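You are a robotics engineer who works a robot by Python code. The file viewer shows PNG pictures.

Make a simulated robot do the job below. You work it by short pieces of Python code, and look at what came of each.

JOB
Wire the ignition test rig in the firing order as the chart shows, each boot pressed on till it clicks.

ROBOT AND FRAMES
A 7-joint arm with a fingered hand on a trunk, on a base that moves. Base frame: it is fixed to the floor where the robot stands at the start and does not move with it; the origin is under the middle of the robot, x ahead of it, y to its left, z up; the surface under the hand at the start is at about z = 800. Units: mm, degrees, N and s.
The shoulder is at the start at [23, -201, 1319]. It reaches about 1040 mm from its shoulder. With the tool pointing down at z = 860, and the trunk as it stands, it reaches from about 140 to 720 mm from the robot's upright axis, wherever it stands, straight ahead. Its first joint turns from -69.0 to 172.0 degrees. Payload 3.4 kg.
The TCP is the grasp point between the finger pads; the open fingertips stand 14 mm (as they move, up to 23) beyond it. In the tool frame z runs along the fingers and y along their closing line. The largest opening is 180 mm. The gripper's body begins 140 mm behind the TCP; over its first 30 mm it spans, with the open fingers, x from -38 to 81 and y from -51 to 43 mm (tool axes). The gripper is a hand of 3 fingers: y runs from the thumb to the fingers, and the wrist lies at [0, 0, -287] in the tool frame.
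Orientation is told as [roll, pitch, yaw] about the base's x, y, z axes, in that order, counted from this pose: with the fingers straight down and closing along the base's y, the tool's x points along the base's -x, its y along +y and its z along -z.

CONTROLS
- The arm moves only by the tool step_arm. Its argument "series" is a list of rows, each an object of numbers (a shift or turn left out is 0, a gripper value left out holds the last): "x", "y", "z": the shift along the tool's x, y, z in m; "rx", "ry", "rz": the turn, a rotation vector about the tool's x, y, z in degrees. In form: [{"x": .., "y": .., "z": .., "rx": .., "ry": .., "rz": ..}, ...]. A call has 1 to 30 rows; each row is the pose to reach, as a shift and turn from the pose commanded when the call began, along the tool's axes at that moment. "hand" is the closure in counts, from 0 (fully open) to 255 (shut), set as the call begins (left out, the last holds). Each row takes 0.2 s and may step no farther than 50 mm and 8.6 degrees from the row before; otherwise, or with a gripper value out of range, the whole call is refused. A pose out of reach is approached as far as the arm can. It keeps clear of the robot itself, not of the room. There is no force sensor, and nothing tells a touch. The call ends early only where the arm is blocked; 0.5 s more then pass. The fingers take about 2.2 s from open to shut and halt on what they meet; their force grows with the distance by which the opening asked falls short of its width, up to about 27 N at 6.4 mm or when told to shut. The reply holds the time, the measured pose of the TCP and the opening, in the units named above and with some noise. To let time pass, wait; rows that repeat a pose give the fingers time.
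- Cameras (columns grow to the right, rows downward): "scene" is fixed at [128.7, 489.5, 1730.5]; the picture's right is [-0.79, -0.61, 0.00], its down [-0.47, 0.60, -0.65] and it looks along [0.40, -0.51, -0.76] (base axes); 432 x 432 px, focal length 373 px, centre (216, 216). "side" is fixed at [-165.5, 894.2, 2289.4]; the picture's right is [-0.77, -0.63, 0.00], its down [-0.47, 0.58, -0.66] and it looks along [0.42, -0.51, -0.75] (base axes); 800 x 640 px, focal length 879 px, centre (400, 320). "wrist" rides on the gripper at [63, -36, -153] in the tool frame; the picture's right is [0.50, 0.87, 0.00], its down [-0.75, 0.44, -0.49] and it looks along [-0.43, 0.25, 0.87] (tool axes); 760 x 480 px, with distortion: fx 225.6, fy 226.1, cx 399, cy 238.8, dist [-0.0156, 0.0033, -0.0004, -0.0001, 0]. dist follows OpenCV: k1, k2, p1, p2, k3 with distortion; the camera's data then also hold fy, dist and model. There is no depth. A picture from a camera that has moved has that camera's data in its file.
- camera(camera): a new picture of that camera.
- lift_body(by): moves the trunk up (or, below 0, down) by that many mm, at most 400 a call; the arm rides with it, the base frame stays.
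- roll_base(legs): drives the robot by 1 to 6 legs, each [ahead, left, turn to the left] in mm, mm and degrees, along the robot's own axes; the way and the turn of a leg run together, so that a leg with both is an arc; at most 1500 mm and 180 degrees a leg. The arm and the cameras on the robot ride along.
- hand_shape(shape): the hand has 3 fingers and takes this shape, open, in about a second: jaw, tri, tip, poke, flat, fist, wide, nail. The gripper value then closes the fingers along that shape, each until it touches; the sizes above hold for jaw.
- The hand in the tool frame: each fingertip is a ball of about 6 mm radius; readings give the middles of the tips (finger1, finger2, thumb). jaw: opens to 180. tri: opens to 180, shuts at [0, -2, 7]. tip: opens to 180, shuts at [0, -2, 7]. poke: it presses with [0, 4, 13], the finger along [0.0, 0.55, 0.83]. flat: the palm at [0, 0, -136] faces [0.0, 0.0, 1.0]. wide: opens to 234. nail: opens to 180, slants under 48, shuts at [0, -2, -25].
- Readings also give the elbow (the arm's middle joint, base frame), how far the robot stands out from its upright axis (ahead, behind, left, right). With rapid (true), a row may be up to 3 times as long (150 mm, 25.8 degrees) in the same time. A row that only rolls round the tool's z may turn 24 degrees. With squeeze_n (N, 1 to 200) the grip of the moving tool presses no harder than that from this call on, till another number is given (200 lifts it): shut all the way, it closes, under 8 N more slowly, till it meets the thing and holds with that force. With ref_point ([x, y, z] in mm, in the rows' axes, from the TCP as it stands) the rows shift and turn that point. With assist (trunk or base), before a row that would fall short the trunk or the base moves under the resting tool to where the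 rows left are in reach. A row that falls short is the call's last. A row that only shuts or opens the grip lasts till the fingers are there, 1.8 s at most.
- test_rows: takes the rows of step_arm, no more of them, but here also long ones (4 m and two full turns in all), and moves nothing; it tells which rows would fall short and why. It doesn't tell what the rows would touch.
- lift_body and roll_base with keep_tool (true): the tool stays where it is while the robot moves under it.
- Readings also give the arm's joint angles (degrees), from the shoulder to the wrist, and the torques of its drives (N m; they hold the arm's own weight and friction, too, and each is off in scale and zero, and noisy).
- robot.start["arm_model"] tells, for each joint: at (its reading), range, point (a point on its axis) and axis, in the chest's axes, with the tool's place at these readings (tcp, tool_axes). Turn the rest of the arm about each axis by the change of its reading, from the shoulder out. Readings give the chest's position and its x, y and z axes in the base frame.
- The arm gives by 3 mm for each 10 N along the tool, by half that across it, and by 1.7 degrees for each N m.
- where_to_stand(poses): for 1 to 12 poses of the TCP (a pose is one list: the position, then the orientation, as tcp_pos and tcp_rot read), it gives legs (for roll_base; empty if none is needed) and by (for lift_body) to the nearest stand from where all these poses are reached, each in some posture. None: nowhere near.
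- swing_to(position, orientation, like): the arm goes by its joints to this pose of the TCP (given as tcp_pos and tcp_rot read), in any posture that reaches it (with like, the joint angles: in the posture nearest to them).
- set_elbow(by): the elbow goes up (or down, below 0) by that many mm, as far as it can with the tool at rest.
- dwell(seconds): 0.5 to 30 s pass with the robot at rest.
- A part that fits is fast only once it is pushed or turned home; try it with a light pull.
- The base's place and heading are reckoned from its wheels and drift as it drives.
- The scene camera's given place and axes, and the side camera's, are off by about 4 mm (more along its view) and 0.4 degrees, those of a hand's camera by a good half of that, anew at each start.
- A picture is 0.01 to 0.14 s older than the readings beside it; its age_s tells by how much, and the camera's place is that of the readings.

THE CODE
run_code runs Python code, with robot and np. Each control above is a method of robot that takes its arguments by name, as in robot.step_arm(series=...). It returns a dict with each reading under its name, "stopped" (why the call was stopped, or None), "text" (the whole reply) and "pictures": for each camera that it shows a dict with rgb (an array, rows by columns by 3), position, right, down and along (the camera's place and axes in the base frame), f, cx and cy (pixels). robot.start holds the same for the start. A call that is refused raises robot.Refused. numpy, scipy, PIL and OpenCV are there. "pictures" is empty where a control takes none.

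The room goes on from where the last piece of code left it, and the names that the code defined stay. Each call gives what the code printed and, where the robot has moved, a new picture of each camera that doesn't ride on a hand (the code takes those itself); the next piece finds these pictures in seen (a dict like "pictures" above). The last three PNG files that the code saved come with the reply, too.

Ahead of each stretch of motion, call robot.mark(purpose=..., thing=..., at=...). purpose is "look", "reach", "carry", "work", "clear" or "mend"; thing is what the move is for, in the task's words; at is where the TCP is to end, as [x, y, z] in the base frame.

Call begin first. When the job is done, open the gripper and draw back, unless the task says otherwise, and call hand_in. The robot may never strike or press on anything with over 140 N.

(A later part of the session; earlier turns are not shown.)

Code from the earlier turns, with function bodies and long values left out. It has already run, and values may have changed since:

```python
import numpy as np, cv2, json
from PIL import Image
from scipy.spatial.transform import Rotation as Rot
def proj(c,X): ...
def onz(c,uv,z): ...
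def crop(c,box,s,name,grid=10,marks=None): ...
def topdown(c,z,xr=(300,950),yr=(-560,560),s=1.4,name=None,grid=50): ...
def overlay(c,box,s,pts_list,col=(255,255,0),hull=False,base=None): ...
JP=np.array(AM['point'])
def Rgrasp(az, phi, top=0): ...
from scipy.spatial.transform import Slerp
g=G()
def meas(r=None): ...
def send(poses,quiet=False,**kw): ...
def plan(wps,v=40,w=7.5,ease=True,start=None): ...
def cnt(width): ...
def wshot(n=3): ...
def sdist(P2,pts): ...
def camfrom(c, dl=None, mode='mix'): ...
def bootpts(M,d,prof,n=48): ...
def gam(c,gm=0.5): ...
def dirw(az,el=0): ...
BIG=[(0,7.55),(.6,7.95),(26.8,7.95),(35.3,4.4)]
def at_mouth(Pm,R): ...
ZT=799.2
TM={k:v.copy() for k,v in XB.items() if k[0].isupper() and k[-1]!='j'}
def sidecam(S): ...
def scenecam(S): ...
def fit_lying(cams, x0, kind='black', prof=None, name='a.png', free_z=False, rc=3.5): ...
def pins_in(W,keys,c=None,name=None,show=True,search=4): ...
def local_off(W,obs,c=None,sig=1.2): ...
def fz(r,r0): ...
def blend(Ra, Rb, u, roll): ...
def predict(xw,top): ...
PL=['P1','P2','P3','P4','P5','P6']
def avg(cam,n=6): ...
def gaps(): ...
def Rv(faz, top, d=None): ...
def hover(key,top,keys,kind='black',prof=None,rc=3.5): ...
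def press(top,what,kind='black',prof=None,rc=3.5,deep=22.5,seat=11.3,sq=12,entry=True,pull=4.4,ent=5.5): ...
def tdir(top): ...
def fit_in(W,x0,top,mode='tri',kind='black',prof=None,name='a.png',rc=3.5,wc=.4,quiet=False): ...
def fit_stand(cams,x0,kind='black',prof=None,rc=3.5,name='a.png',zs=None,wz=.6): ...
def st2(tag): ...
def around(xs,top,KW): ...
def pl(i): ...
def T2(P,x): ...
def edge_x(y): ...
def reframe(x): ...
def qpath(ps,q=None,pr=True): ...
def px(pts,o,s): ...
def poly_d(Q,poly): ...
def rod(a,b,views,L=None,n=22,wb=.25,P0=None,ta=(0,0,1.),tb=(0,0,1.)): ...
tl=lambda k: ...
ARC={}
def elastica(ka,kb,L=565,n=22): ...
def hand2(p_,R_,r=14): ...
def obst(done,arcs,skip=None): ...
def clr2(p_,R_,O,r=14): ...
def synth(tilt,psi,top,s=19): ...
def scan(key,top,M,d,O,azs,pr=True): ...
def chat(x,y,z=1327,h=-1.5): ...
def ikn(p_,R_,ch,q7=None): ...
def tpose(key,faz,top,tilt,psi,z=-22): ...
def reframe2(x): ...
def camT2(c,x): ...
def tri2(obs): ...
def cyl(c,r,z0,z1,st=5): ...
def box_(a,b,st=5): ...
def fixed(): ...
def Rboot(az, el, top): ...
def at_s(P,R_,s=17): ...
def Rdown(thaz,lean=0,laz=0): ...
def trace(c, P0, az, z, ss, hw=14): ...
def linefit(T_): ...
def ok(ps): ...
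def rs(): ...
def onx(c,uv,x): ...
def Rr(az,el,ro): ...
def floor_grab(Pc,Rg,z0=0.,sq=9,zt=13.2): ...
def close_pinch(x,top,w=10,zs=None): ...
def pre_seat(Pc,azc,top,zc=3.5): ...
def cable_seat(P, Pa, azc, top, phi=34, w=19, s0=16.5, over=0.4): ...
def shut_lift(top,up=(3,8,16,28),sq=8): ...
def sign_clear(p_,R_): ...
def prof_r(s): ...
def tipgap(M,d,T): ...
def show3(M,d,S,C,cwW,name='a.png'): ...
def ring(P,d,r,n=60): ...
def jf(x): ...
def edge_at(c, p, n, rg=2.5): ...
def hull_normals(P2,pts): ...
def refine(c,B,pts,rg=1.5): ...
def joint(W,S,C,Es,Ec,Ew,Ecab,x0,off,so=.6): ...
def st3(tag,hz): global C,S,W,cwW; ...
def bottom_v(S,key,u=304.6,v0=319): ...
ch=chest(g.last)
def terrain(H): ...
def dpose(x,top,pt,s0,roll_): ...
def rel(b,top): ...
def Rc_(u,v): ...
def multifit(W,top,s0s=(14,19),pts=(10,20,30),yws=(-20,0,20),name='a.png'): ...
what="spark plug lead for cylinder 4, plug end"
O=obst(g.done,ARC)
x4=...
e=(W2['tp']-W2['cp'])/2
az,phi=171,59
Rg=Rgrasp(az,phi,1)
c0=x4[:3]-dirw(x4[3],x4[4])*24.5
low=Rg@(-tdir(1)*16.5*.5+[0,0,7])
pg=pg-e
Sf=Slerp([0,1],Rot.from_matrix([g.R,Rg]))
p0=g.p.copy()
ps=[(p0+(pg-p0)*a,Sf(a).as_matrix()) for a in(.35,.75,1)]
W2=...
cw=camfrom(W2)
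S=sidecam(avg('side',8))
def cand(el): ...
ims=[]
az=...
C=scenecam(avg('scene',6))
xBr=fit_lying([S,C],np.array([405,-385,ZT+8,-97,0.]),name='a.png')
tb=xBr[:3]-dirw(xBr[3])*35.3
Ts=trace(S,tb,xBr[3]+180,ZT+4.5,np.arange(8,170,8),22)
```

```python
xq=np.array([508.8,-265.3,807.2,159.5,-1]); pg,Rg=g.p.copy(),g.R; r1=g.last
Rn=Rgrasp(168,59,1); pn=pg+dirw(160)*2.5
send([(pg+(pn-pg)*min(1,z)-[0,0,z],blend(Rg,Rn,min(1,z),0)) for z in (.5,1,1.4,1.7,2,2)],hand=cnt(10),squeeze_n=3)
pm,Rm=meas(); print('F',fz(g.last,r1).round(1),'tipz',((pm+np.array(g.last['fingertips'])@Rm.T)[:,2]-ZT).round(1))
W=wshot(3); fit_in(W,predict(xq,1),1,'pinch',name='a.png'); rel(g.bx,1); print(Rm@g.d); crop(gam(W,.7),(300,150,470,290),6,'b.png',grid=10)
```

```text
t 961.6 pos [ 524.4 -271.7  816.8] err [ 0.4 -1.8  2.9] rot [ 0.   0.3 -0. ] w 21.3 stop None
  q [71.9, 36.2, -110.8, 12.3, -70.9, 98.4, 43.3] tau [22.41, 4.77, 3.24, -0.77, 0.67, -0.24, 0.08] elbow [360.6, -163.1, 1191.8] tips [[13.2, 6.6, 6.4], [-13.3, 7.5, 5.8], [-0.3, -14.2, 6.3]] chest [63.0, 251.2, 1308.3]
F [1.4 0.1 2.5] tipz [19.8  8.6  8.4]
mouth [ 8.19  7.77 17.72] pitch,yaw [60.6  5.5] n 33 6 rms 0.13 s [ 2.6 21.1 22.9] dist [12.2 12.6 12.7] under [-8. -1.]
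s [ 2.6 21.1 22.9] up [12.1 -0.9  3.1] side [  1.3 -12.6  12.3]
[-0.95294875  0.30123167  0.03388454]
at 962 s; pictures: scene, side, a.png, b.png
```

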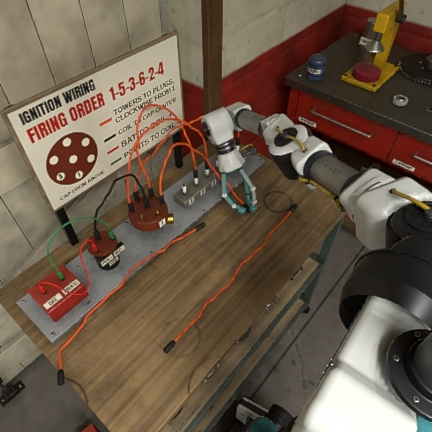

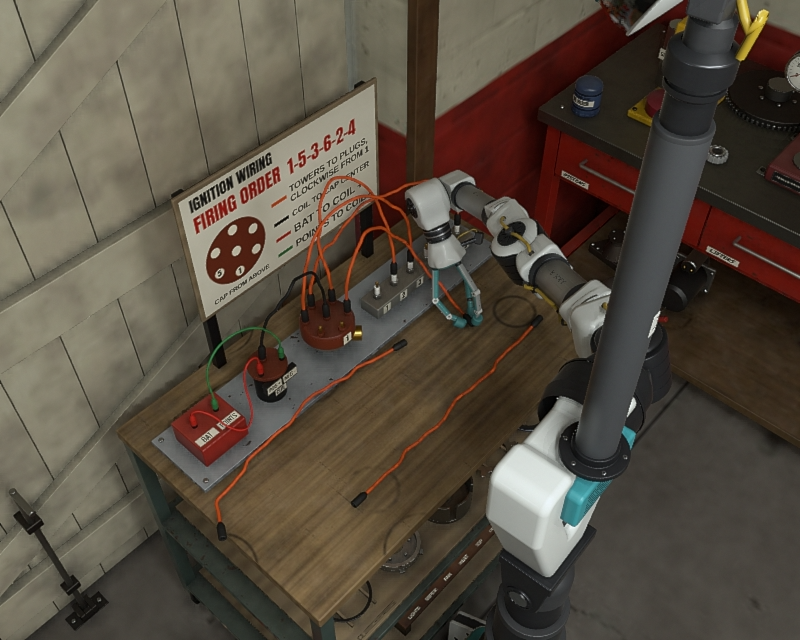

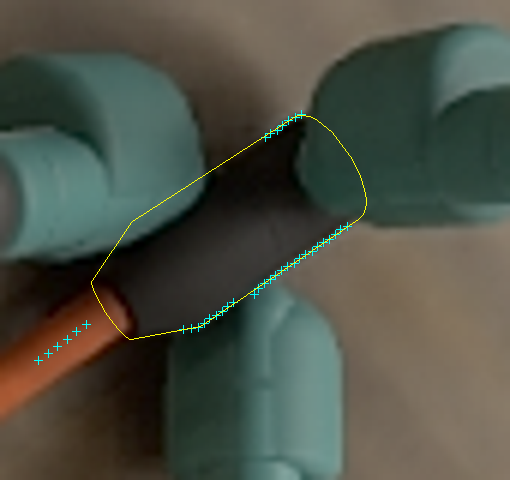

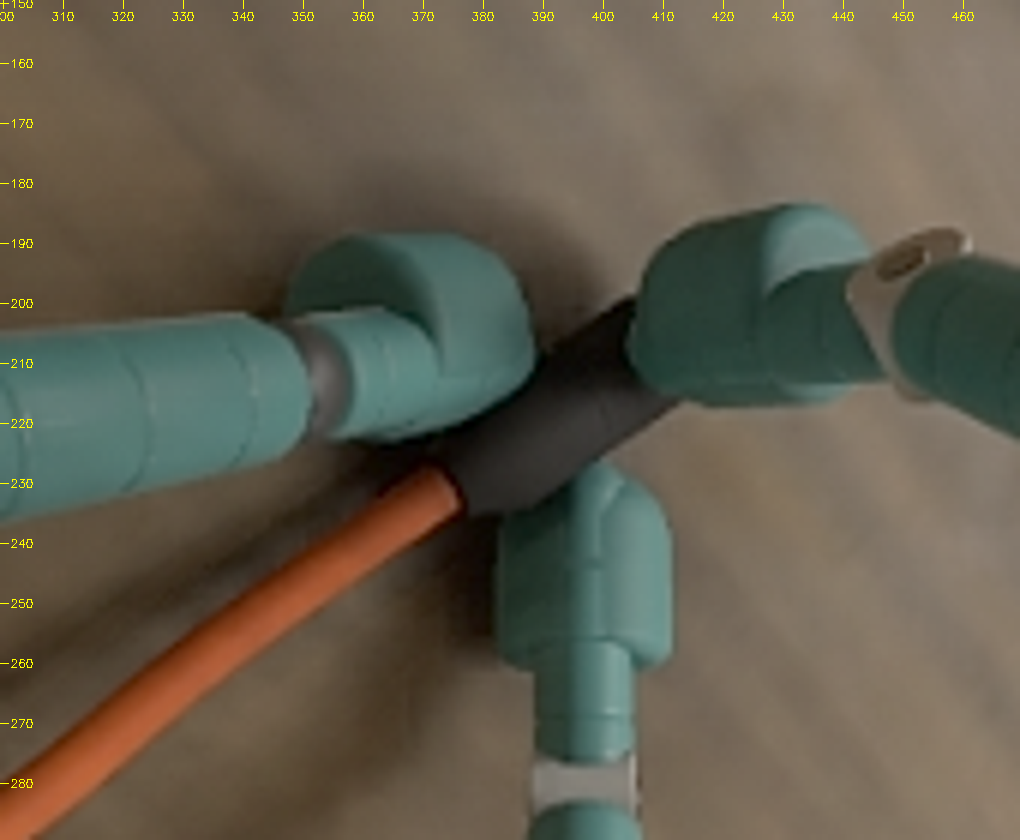

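```python
robot.mark(purpose="carry",thing=what,at=[697,-346,895])
tp=np.array(g.last['fingertips']); Lt=tp[1:].mean(0); L0=g.p+g.R@Lt; e=(pm-g.p)/2; print((L0+e).round(1))
R1=Rgrasp(180,45,1); Sf=Slerp([0,1],Rot.from_matrix([g.R,R1])); L1=np.array([440,-278,L0[2]+.5])
ps=[(L0+(L1-L0)*a-Sf(u).as_matrix()@Lt,Sf(u).as_matrix()) for a,u in((.04,.0),(.14,.05),(.3,.15),(.48,.35),(.66,.6),(.83,.83),(.95,.96),(1,1))]
print([clr2(*a,O,14)[0][:3] for a in ps]); qpath(ps)
if ok(ps):
    send(ps,squeeze_n=4); W=wshot(3); x0=g.bx.copy(); x0[3]=46; multifit(W,1,(15,20),(45,),(-10,0,10)); fit_in(W,g.bx,1,'pinch',name='a.png'); pm,Rm=meas(); print(Rm@g.d,(pm+Rm@g.M).round(1),gaps()); rel(g.bx,1); Image.fromarray(gam(W,.85)['rgb']).save('b.png')
    cw=camfrom(W); T_=trace(cw,[401,-280,0],-94,ZT+3.5,np.arange(-48,49,6),12); print(T_.round(1))
```

```text
[ 527.6 -271.   806.3]
[(12.9, 'aF', 'p'), (17.5, 'aF', 'p'), (23.9, 'aF', 'p'), (25.8, 'aF', 'p'), (25.7, 'aF', 'p'), (27.5, 'aF', 'p'), (31.3, 'aF', 'p'), (33.7, 'aF', 'p')]
[[  71   37 -111   13  -71   98   43    0]
 [  72   39 -111   17  -71   97   45    0]
 [  72   41 -111   22  -72   97   46    0]
 [  72   41 -112   23  -73   99   44    0]
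 [  72   40 -114   22  -74  101   42    0]
 [  71   40 -115   23  -75  102   40    0]
 [  71   40 -116   24  -76  103   39    0]
 [  71   40 -116   25  -76  103   39    0]] [  71   40 -116   25  -76  103   39    0]
t 963.7 pos [ 437.6 -281.1  817.3] err [-1.3 -2.6  2.4] rot [ 0.1 -0.  -0.1] w 18.3 stop None
  q [72.6, 42.4, -115.3, 28.9, -77.2, 103.1, 41.3] tau [25.05, 6.59, 4.55, -0.76, 0.66, 0.19, 0.13] elbow [340.8, -197.7, 1200.9] tips [[10.8, 6.5, 5.5], [-12.5, 6.9, 6.4], [0.3, -13.3, 6.3]] chest [63.0, 251.2, 1307.5]
[(31, [1.1, 3.7, 14.6, 29.4, 11.1]), (31, [1.0, 3.7, 14.6, 29.4, 11.1]), (30, [1.0, 3.7, 14.6, 29.5, 11.1])]
mouth [ 1.05  3.67 14.6 ] pitch,yaw [29.4 11.1] n 39 6 rms 0.15 s [ 3.5 10.  14.2] dist [13.2 12.7 12.4] under [ 3. 37.]
mouth [ 0.79  3.81 15.26] pitch,yaw [29.5 11. ] n 39 6 rms 0.14 s [ 4.  10.6 14.8] dist [13.7 12.3 12.5] under [ 2. 35.]
[-0.9454572   0.19191455 -0.26320996] [ 425.  -278.2  808.3] [119. 144.  98.]
s [ 4.  10.6 14.8] up [13.6 -5.5 -2.1] side [  0.5 -11.   12.3]
[[ 410.3 -232.5  802.7    6.5  -48. ]
 [ 410.  -238.5  802.7    6.8  -42. ]
 [ 409.5 -244.5  802.7    7.   -36. ]
 [ 407.8 -250.4  802.7    9.   -30. ]
 [ 403.2 -286.2  802.7    6.8    6. ]
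 [ 402.4 -292.1  802.7    6.5   12. ]
 [ 402.1 -298.1  802.7    6.8   18. ]
 [ 401.9 -304.1  802.7    7.2   24. ]
 [ 401.4 -310.1  802.7    7.5   30. ]
 [ 400.6 -316.1  802.7    7.2   36. ]
 [ 399.8 -322.   802.7    6.5   42. ]
 [ 399.  -328.   802.7    6.8   48. ]]
at 964 s; pictures: scene, side, a.png, b.png
```

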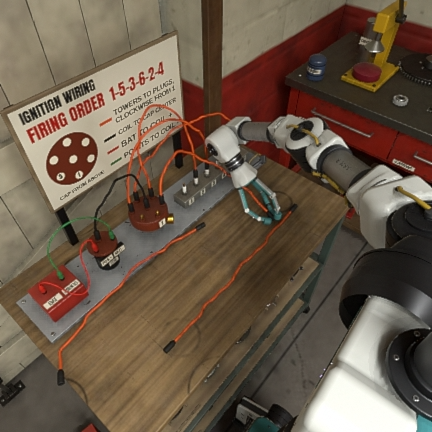

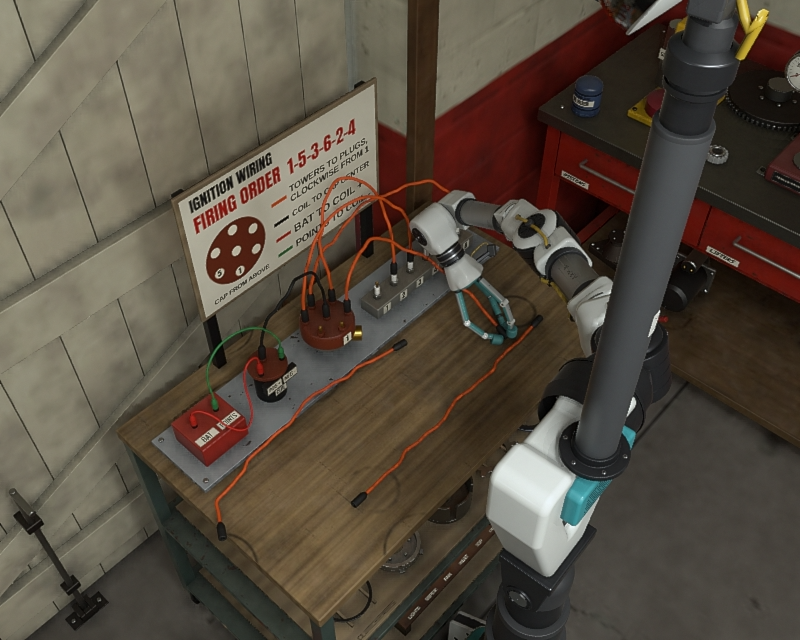

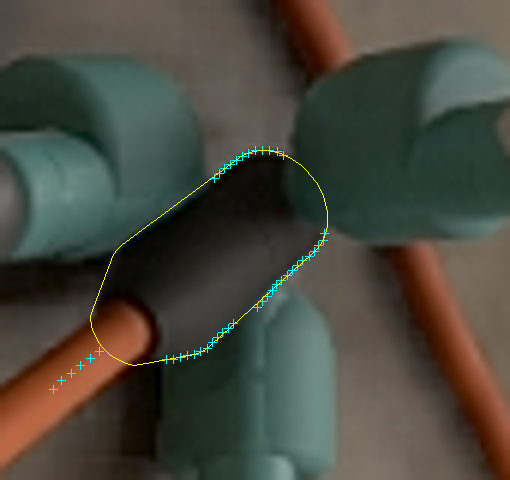

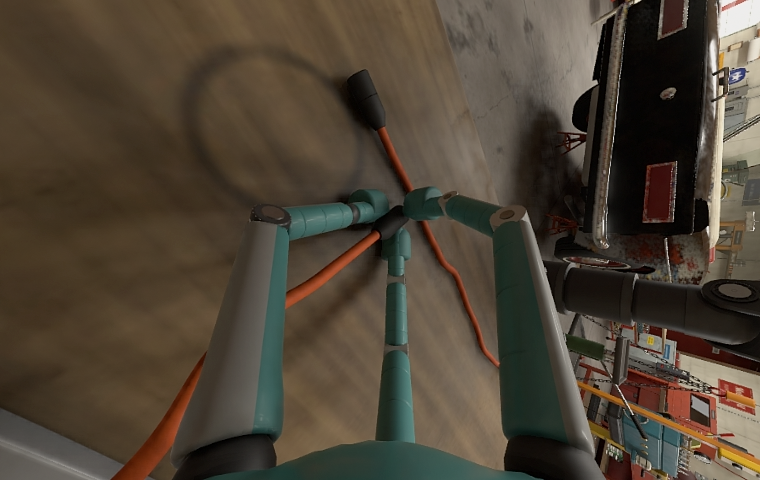

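```python
p0=g.p.copy(); h=dirw(-10)
send([(p0+h*a+[0,0,z],g.R) for a,z in((3,0),(9,0),(17,.3),(25,.6),(30,.8))],squeeze_n=3)
W=wshot(3); fit_in(W,g.bx+[.5,.5,2,0,0],1,'tri',name='a.png'); pm,Rm=meas(); print(Rm@g.d,(pm+Rm@g.M).round(1),gaps()); rel(g.bx,1); crop(gam(W,.7),(300,150,470,290),6,'b.png',grid=10)
```

```text
t 965.3 pos [ 467.9 -286.4  817.6] err [-0.6 -2.7  1.9] rot [-0.2 -0.2  0.1] w 17.8 stop None
  q [68.5, 29.6, -138.5, 2.3, -54.8, 106.5, 27.4] tau [26.57, 6.75, 2.59, -3.05, 0.54, 0.18, 0.12] elbow [366.9, -131.8, 1154.5] tips [[10.8, 6.5, 5.5], [-11.9, 7.2, 7.0], [0.3, -13.3, 6.3]] chest [63.6, 251.7, 1307.3]
mouth [ 1.28  3.65 14.35] pitch,yaw [28.  10.5] n 40 6 rms 0.16 s [ 3.6  9.1 13.9] dist [12.8 12.6 12.7] under [ 5. 40.]
[-0.93934422  0.17986476 -0.29202928] [ 455.7 -283.9  809.5] [121. 136. 103.]
s [ 3.6  9.1 13.9] up [12.8 -6.1 -3.3] side [  0.4 -11.   12.2]
at 965 s; pictures: scene, side, a.png, b.png
```

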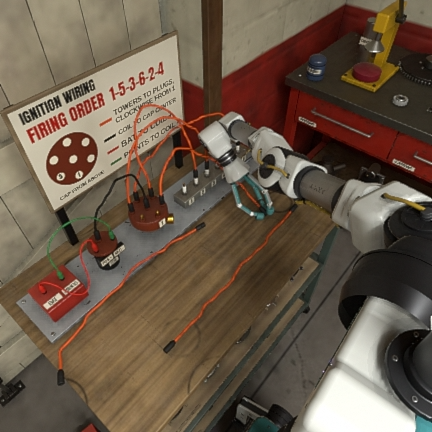

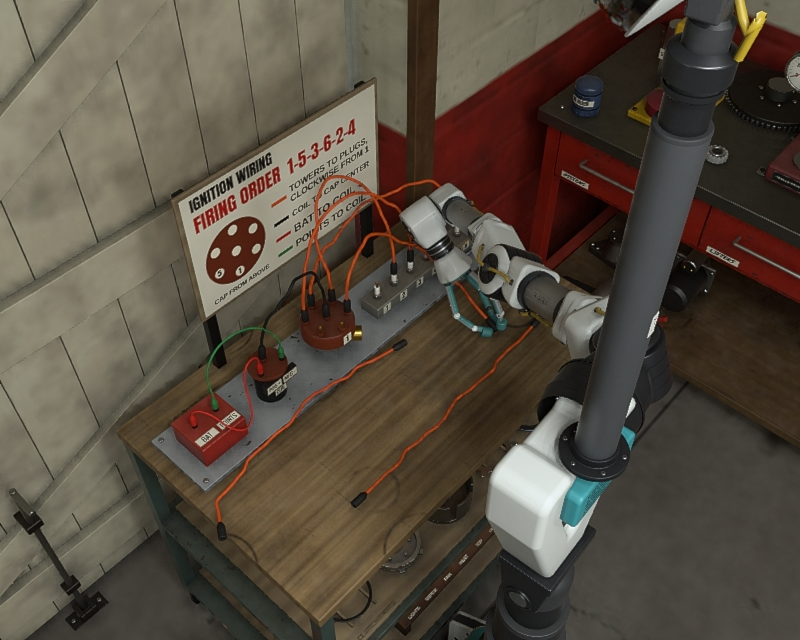

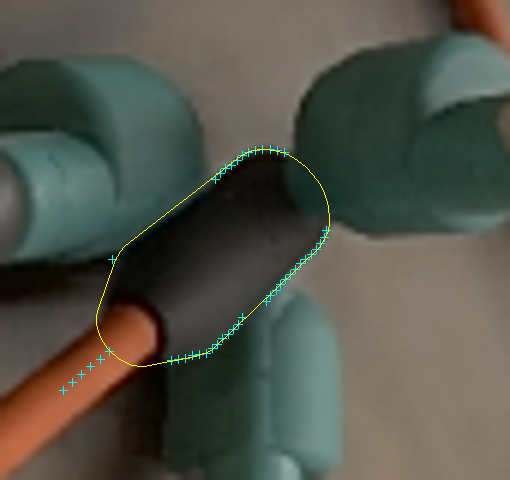

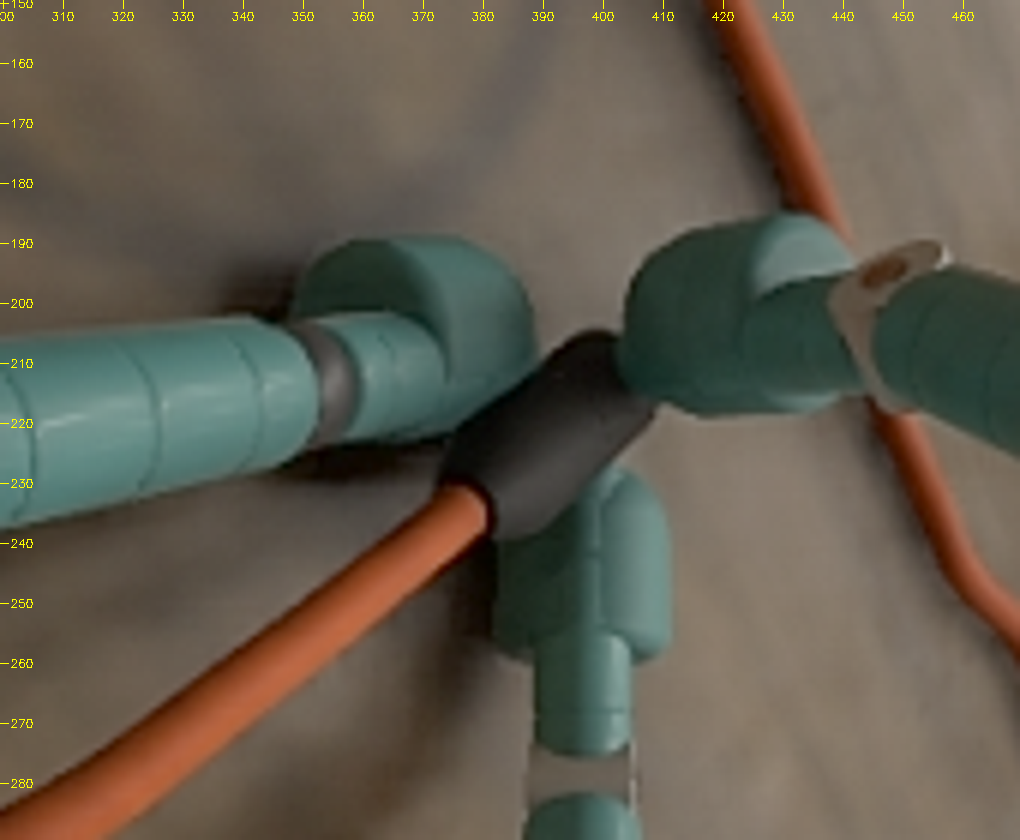

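```python
pm,Rm=meas(); e=(pm-g.p)/2; M0=g.p+g.R@g.M; dv=g.R@g.d; az_=np.degrees(np.arctan2(dv[1],dv[0]))
ax=np.cross(dv,[0,0,-1.]); ax/=np.linalg.norm(ax); R1=Rot.from_rotvec(ax*np.radians(24)).as_matrix()@g.R; Sf=Slerp([0,1],Rot.from_matrix([g.R,R1]))
M1=np.r_[M0[:2]+dirw(az_)[:2]*-2,ZT+7.95*np.cos(np.radians(41))-e[2]-.3]
ps=[at_mouth(M0+(M1-M0)*a+[0,0,1.0*np.sin(np.pi*u)],Sf(u).as_matrix()) for a,u in((0,.15),(.2,.4),(.45,.67),(.75,.9),(1,1))]; qpath(ps); r0=g.last
if ok(ps):
    send(ps,squeeze_n=4); W=wshot(3); fit_in(W,g.bx,1,'tri',name='a.png'); pm,Rm=meas(); print(Rm@g.d,((pm+g.p)/2+Rm@g.M).round(1),gaps(),fz(g.last,r0).round(1)); rel(g.bx,1); crop(gam(W,.7),(300,150,470,290),6,'b.png',grid=10)
```

```text
[[  75   36 -137   20  -57   99   36    0]
 [  83   44 -136   38  -61   89   44    0]
 [  88   50 -136   50  -65   82   51    0]
 [  92   54 -136   59  -69   76   56    0]
 [  93   56 -137   62  -71   74   58    0]] [  93   56 -137   62  -71   74   58    0]
t 967.0 pos [ 465.7 -286.   817.6] err [-0.5 -2.7  1.2] rot [-0.1 -0.2  0.1] w 18.4 stop None
  q [86.3, 59.8, -121.2, 63.3, -80.5, 79.1, 60.2] tau [19.92, 0.11, 7.58, 0.09, 0.88, -0.14, 0.05] elbow [262.8, -270.5, 1277.9] tips [[10.8, 6.5, 5.5], [-12.0, 6.1, 7.1], [0.3, -13.3, 6.3]] chest [61.7, 250.4, 1307.8]
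mouth [ 2.21  3.81 14.46] pitch,yaw [32.9  9.7] n 38 6 rms 0.16 s [ 3.1 10.5 14.5] dist [12.3 12.3 12.3] under [11. 34.]
[-0.79586593  0.13360968 -0.59054709] [ 457.2 -283.3  804.8] [123. 134. 103.] [-1.5 -5.8  1.2]
s [ 3.1 10.5 14.5] up [12.3 -6.5 -2.9] side [  0.1 -10.4  12. ]
at 967 s; pictures: scene, side, a.png, b.png
```

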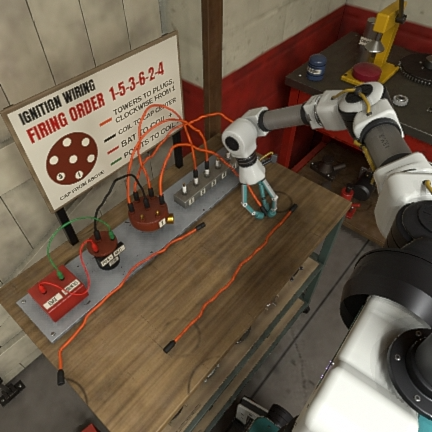

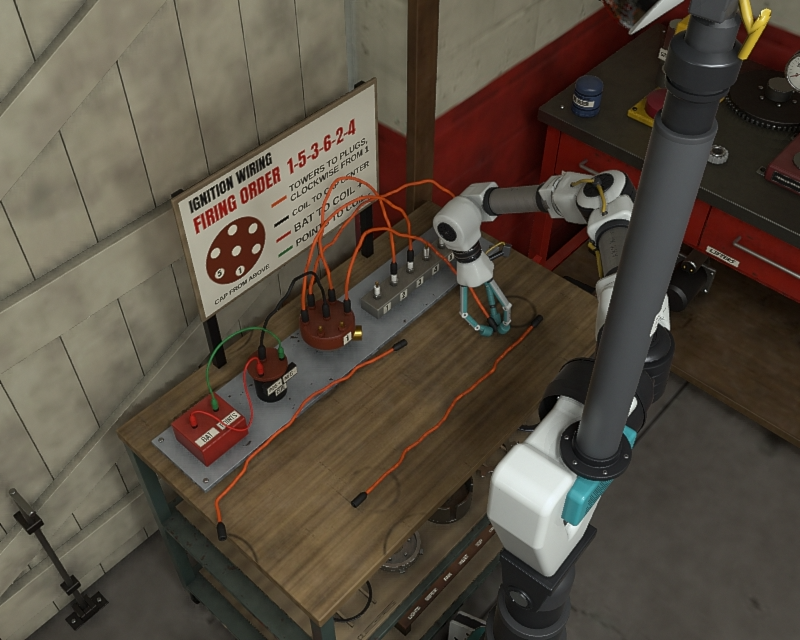

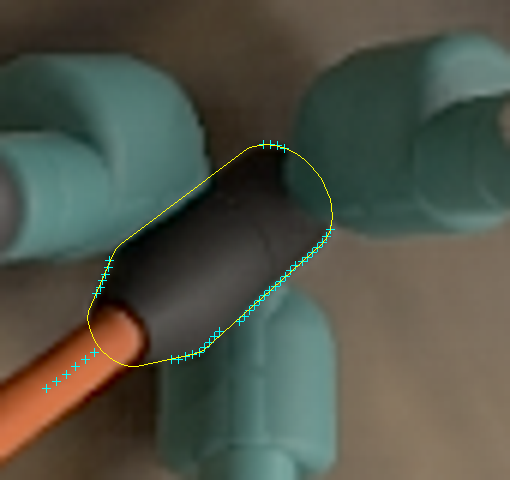

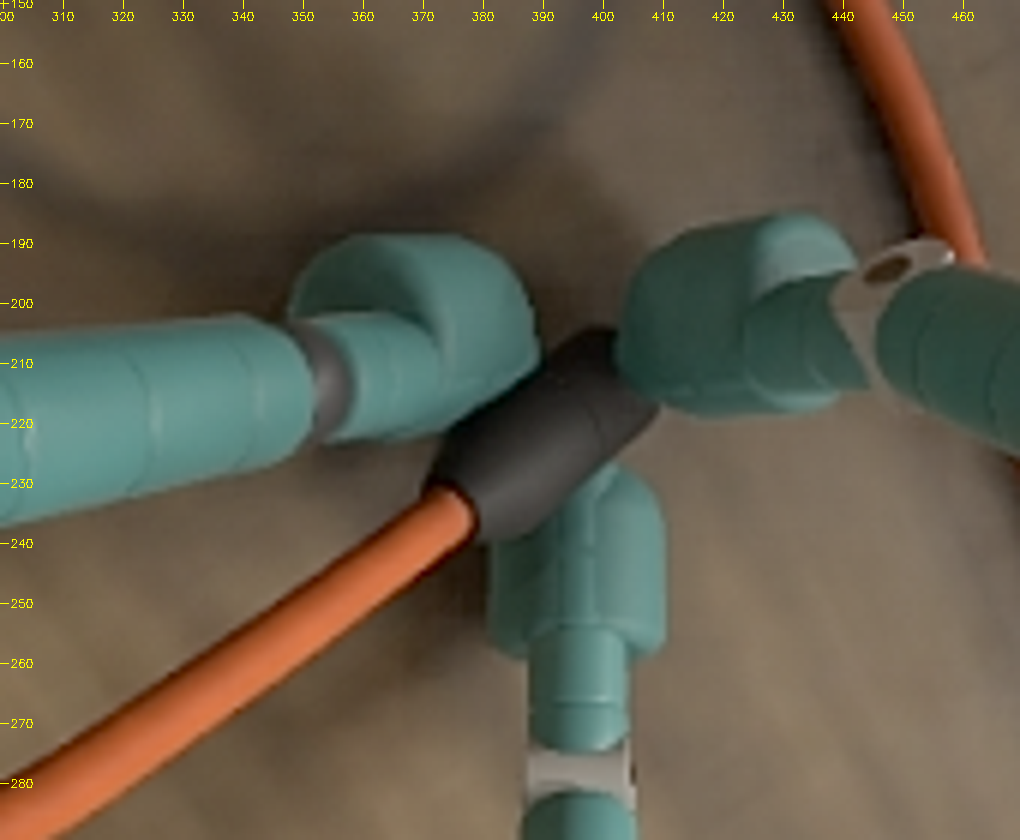

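```python
print(shut_lift(1,up=(3,8,16,28),sq=7)); rel(g.bx,1); crop(gam(wshot(2),.7),(300,150,470,290),6,'b.png',grid=10); print(meas()[1]@g.d)
O=obst(g.done,ARC,'P4')
for faz in range(170,236,10):
    R_=Rv(faz,1); p_=at_mouth(TM['P4']+[0,0,-11],R_)[0]; print(faz,ikn(p_,R_,ch),round(np.linalg.norm(p_-287*R_[:,2]-(ch[0]+ch[1]@JP[1]))),clr2(p_,R_,O)[:3])
```

```text
shut w 16.9
mouth [ 1.29  3.26 14.59] pitch,yaw [28.3 10.7] n 42 6 rms 0.15 s [ 3.8  9.5 14. ] dist [12.5 12.3 12.2] under [ 7. 39.]
w 17.0 [[11.0, 4.9, 6.0], [-12.0, 6.1, 7.1], [0.3, -13.3, 6.3]] gaps [129. 134.  97.]
True
s [ 3.8  9.5 14. ] up [12.4 -6.4 -3. ] side [  1.5 -10.5  11.8]
[-0.74538832  0.1453847  -0.650584  ]
170 ([76, 65, -90, 67, -111, 51, 82], np.float64(0.0)) 620 [(-5.5, 'aF', '2', 942), (3.5, 'P3', '2', 907), (27.0, 'P5', 't', 886)]
180 ([75, 67, -90, 66, -104, 46, 66], np.float64(0.0)) 622 [(-9.8, 'aF', '2', 934), (0.3, 'P3', '2', 907), (27.8, 'P5', 't', 886)]
190 ([73, 68, -90, 64, -94, 43, 48], np.float64(0.0)) 629 [(-2.6, 'aF', '2', 926), (0.8, 'P3', '2', 907), (29.3, 'P5', 't', 886)]
200 ([72, 68, -90, 60, -82, 41, 28], np.float64(0.0)) 641 [(3.9, 'aF', '2', 914), (5.0, 'P3', '2', 907), (31.4, 'P5', 't', 886)]
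210 ([70, 68, -90, 56, -70, 43, 8], np.float64(0.0)) 657 [(10.1, 'aF', '2', 914), (10.6, 'P3', '2', 907), (31.1, 'aC', 't', 1010)]
220 ([70, 66, -90, 50, -60, 47, -11], np.float64(0.0)) 677 [(16.1, 'P3', '2', 904), (16.7, 'aF', '2', 914), (27.5, 'aC', 't', 1010)]
230 ([69, 63, -90, 41, -53, 54, -28], np.float64(0.0)) 699 [(20.9, 'P3', '2', 901), (21.5, 'P5', '1', 886), (22.7, 'aF', '2', 914)]
at 969 s; pictures: scene, side, a.png, b.png
```

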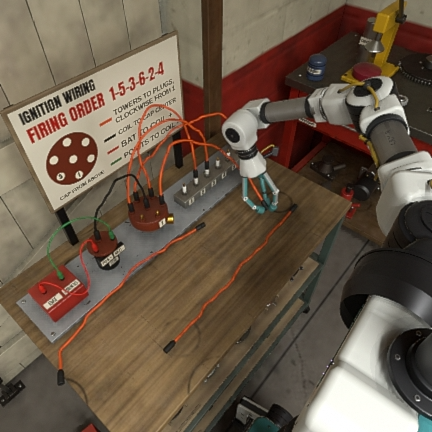

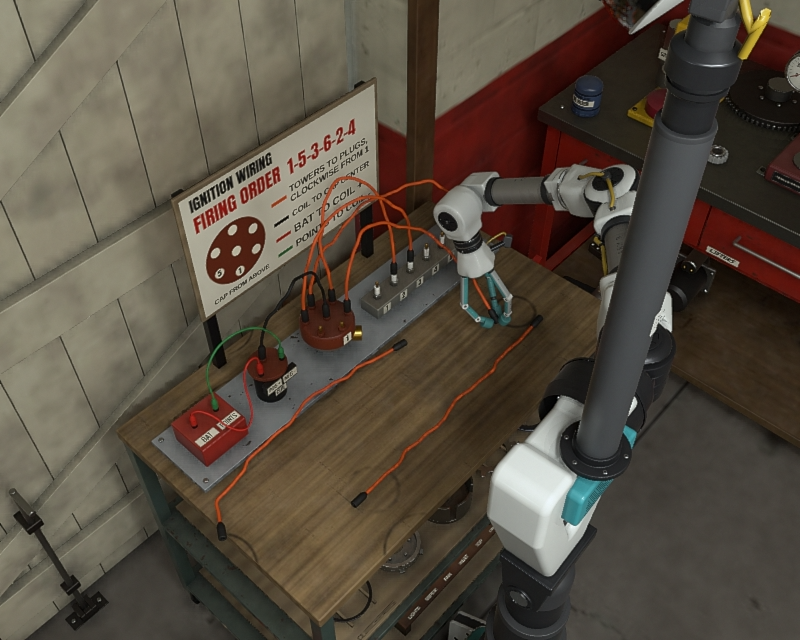

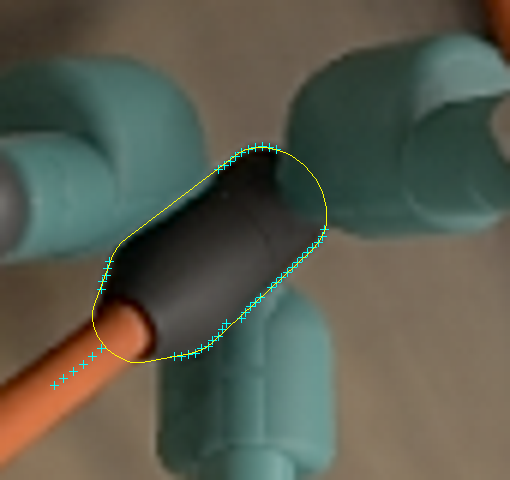

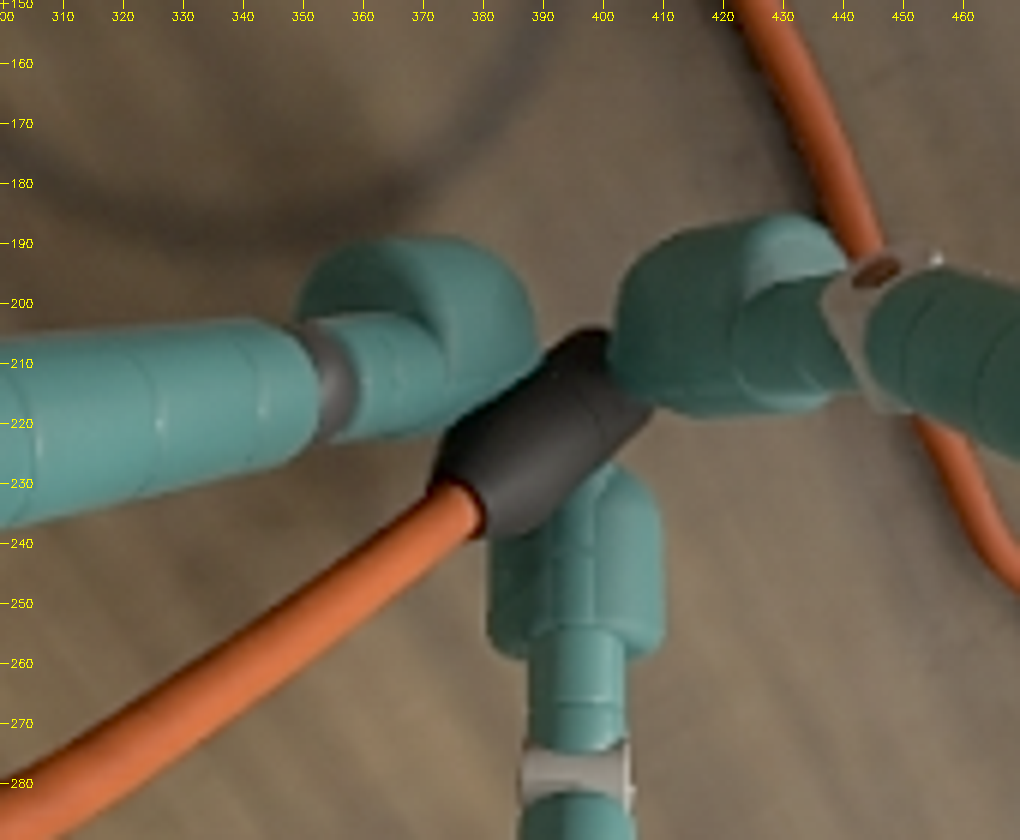

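```python
Rb=Rv(215,1); Sf=Slerp([0,1],Rot.from_matrix([g.R,Rb]))
wps=[at_mouth(m_,Sf(u).as_matrix()) for m_,u in (([480,-300,880],.3),([545,-330,928],.7),([620,-345,935],.97))]
ps=plan(wps,20,4.5); print(len(ps),[clr2(*a,O)[0][:2] for a in ps])
if ok(ps):
    send(ps); W=wshot(3); multifit(W,1,(9,15),(20,30),(-10,0,10)); print(gaps(),meas()[1]@g.d); Image.fromarray(gam(W,.85)['rgb']).save('b.png')
```

```text
16 [(118.7, 'aF'), (135.5, 'aF'), (148.0, 'aF'), (156.3, 'aF'), (163.6, 'aF'), (165.2, 'aF'), (160.6, 'aC'), (152.3, 'aC'), (143.4, 'aC'), (134.1, 'aC'), (123.8, 'aC'), (111.0, 'aC'), (95.8, 'aC'), (79.0, 'aC'), (69.6, 'aC'), (65.3, 'aC')]
t 972.9 pos [ 613.5 -349.   951.5] err [-2.7 -2.4  2.1] rot [-0.2  0.   0.1] w 16.4 stop None
  q [91.5, 81.3, -109.4, 73.7, -71.3, 46.0, 10.1] tau [13.86, -0.87, 9.77, 1.35, 1.13, -0.48, 0.13] elbow [132.5, -321.3, 1300.2] tips [[10.9, 6.0, 7.2], [-10.9, 6.2, 5.9], [0.0, -12.7, 5.7]] chest [61.1, 249.3, 1308.7]
[(25, [1.0, 2.9, 14.5, 20.0, 9.7]), (25, [1.1, 2.9, 14.4, 20.0, 9.7]), (24, [1.0, 2.9, 14.4, 19.8, 9.9])]
mouth [ 1.02  2.91 14.43] pitch,yaw [19.9  9.8] n 36 6 rms 0.19 s [ 3.7  9.3 13.2] dist [12.1 11.8 12.1] under [ 1. 51.]
[124. 128. 108.] [ 0.10735188  0.0488239  -0.99302155]
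at 973 s; pictures: scene, side, a.png, b.png
```

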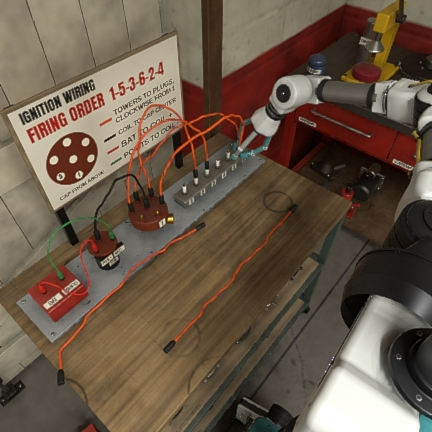

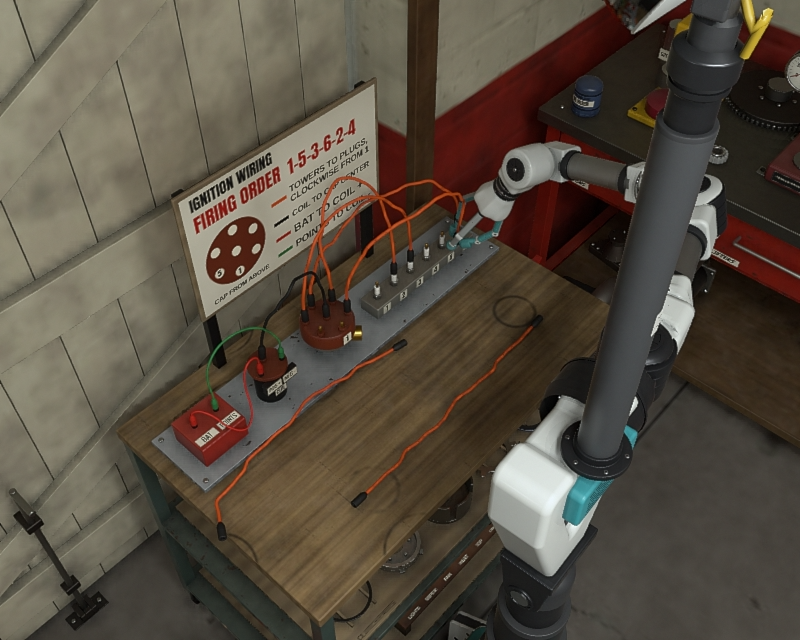

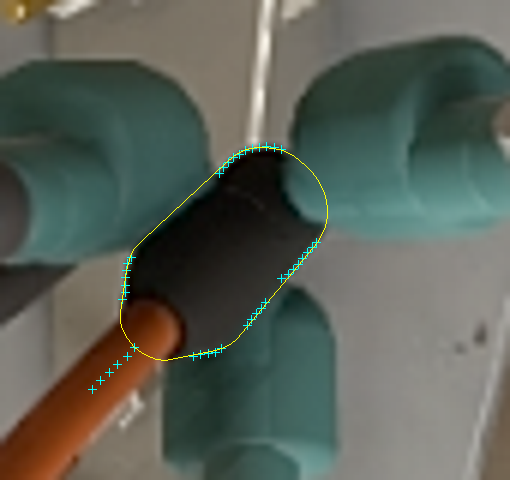

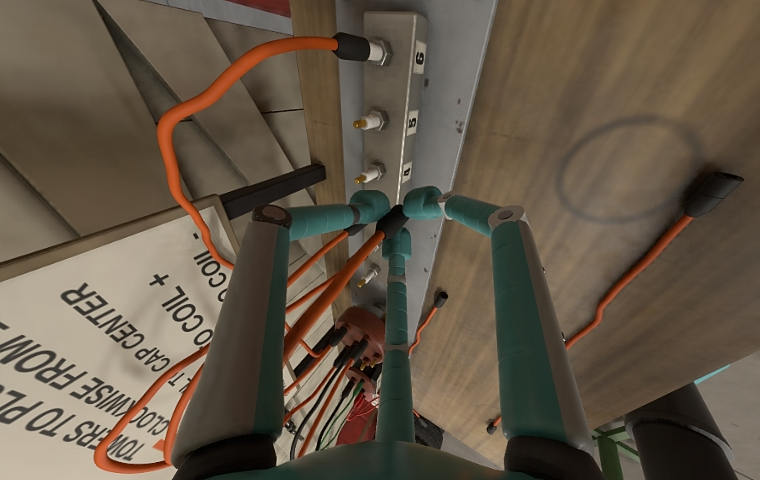

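```python
c=camfrom(W); obs,ims=pins_in(W,['P4','P5','P1'],c,search=7); off=local_off(W,obs,c,sig=3); print(off.round(2))
Rb=Rv(215,1); Sf=Slerp([0,1],Rot.from_matrix([g.R,Rb]))
wps=[at_mouth(m_,Sf(u).as_matrix()) for m_,u in (([668,-346,930],.8),(TM['P4']+off+[1,1,30],1))]
ps=plan(wps,18,4.5); print(len(ps),[clr2(*a,O)[0][:2] for a in ps])
if ok(ps+[at_mouth(TM['P4']+[0,0,-22],Rb)]):
    send(ps); print(hover('P4',1,PL)); Image.fromarray(gam(g.W,.85)['rgb']).save('b.png')
```

```text
P4 [-0.03  0.21] 0.96 0.17;  P5 [-0.14  0.58] 1.0 0.24;  P1 [0.5  0.05] 0.73 0.17;
[ 0.3   0.49 -0.33]
7 [(58.4, 'aC'), (44.6, 'aC'), (31.1, 'aC'), (18.4, 'aC'), (11.3, 'aC'), (9.2, 'aC'), (8.1, 'aC')]
t 975.3 pos [ 695.1 -347.6  934.4] err [-0.7 -2.1  2.1] rot [-0.3 -0.  -0. ] w 16.2 stop None
  q [92.3, 63.7, -114.8, 53.5, -65.1, 51.4, 5.6] tau [21.71, -2.46, 8.23, 0.29, 1.13, -0.39, 0.13] elbow [242.0, -286.1, 1296.9] tips [[9.8, 6.3, 5.9], [-11.5, 5.2, 6.6], [0.0, -12.7, 5.7]] chest [62.2, 249.8, 1305.3]
mouth [ 0.85  2.94 14.1 ] pitch,yaw [21.5 10.5] n 36 5 rms 0.16 s [ 4.4  8.8 13.2] dist [11.8 11.7 12. ] under [ 7. 49.]
  P5 [-0.29 -0.64] 1.0 0.52;
off [ 0.27 -0.42  0.03] mouth-target [ 0.59  0.93 31.  ] axis [-0.029 -0.009 -1.   ] gaps [126. 124. 110.] w 16.2
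True
at 975 s; pictures: scene, side, h.png, b.png
```

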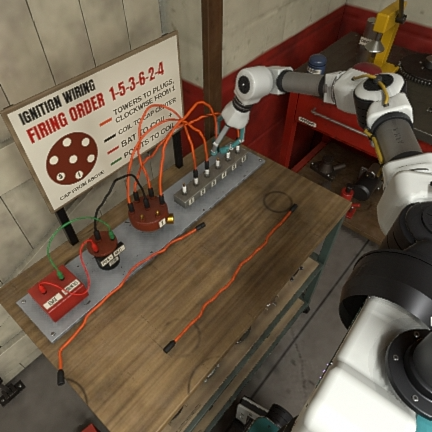

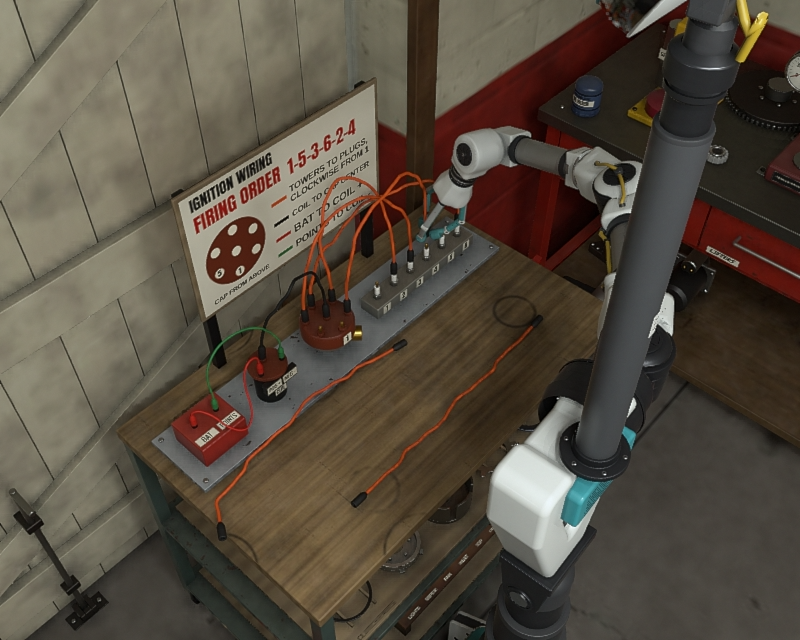

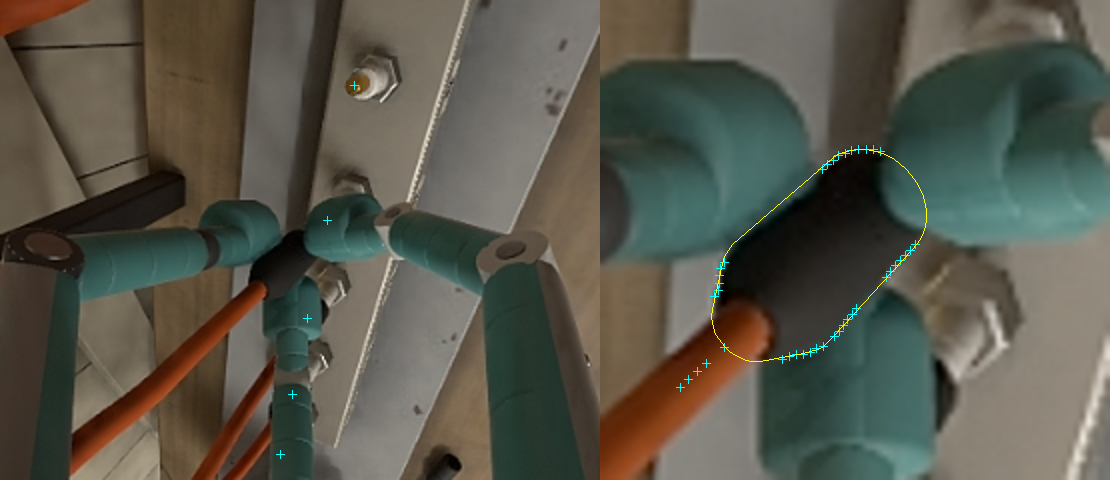

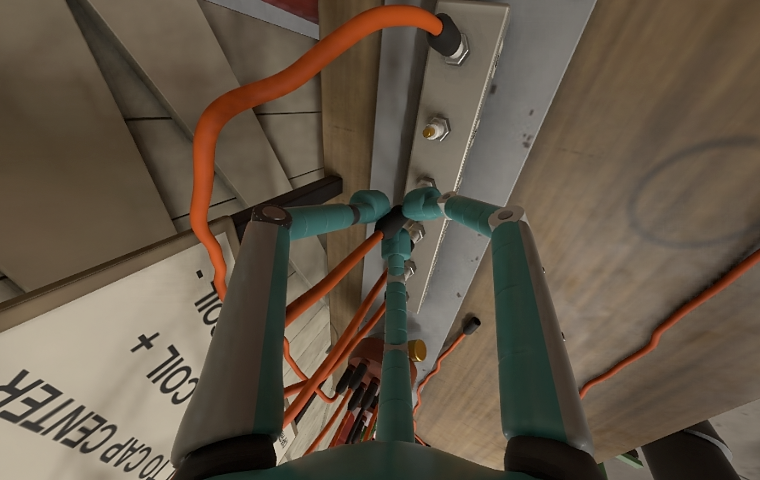

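```python
print(press(1,what))
```

```text
in err [-1.9 -1.6  3. ] F [-1.1 -0.   3.2] mouth [-1.6 -0.2 -4.5] M [ 0.9  3.5 15. ] [24.  7.] w 18.1 rms 0.23 38
home err [-2.6 -2.4 10.5] F [-4.1 -0.4 13.5] mouth [ -1.2  -0.2 -11. ] M [-0.9  2.  12.7] [22.  9.] w 18.4 rms 0.25 34
pull err [-1.2 -2.3 -1.6] F [ 2.  -1.3 -7.2] mouth [ -1.   -0.7 -10.2] M [ 0.6  3.4 14.5] [20.  8.] w 16.1 rms 0.18 34
True
at 981 s; pictures: scene, side, a.png
```

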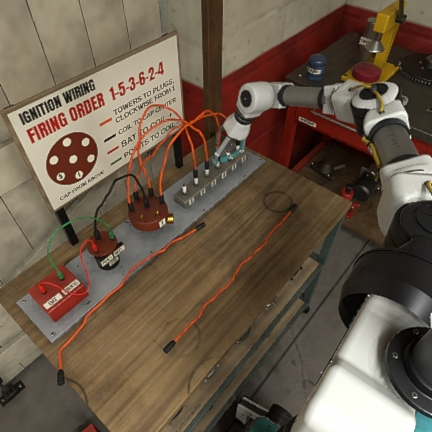

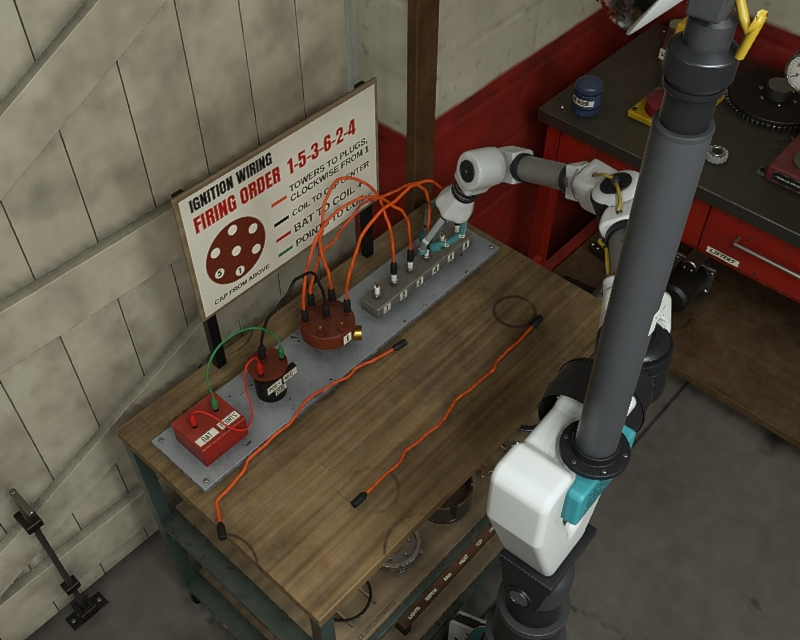

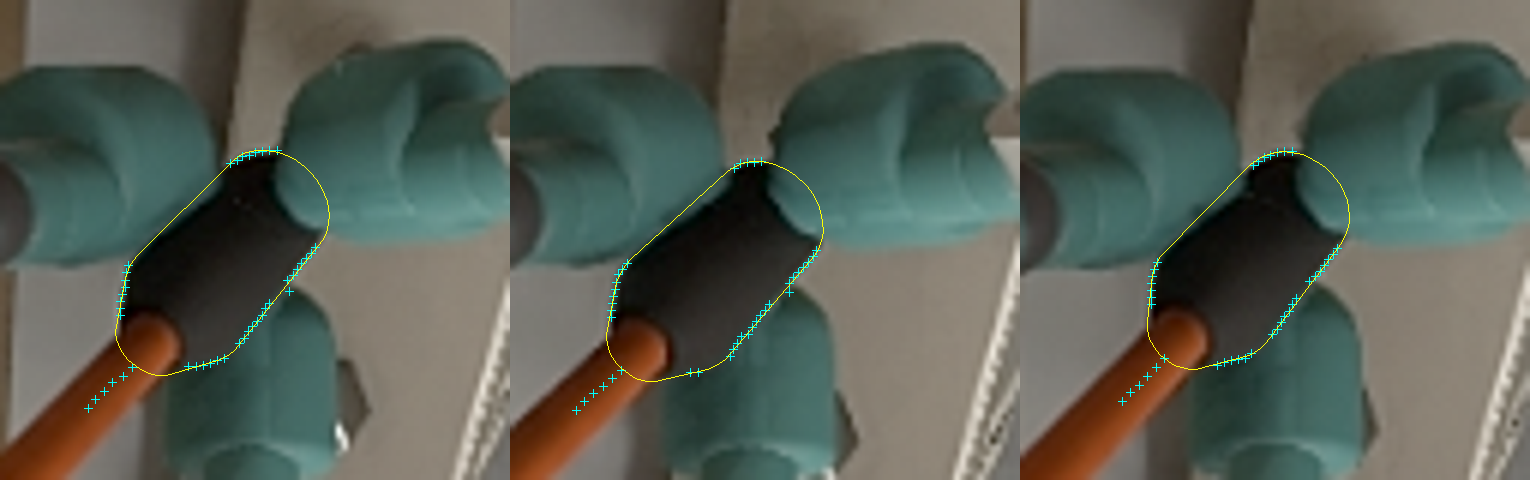

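```python
g.done=list(g.done)+['P4']
S=sidecam(avg('side',8)); C=scenecam(avg('scene',8)); m=onz(S,[222,537],ZT+8); print(m)
xE=fit_stand([S,C],np.r_[m,138,0.],name='a.png',wz=.2)
topdown(S,ZT+3.5,(380,850),(150,560),2.4,'b.png'); topdown(C,ZT+3.5,(380,850),(150,560),2.4,'c.png')
```

```text
[598.41109713 451.99099018 807.2       ]
mouth [596.6 453.2 807. ] az,el [142.3   5.9] tail [624.4 431.7 803.4] [36, 29]
at 981 s; pictures: a.png, b.png, c.png
```

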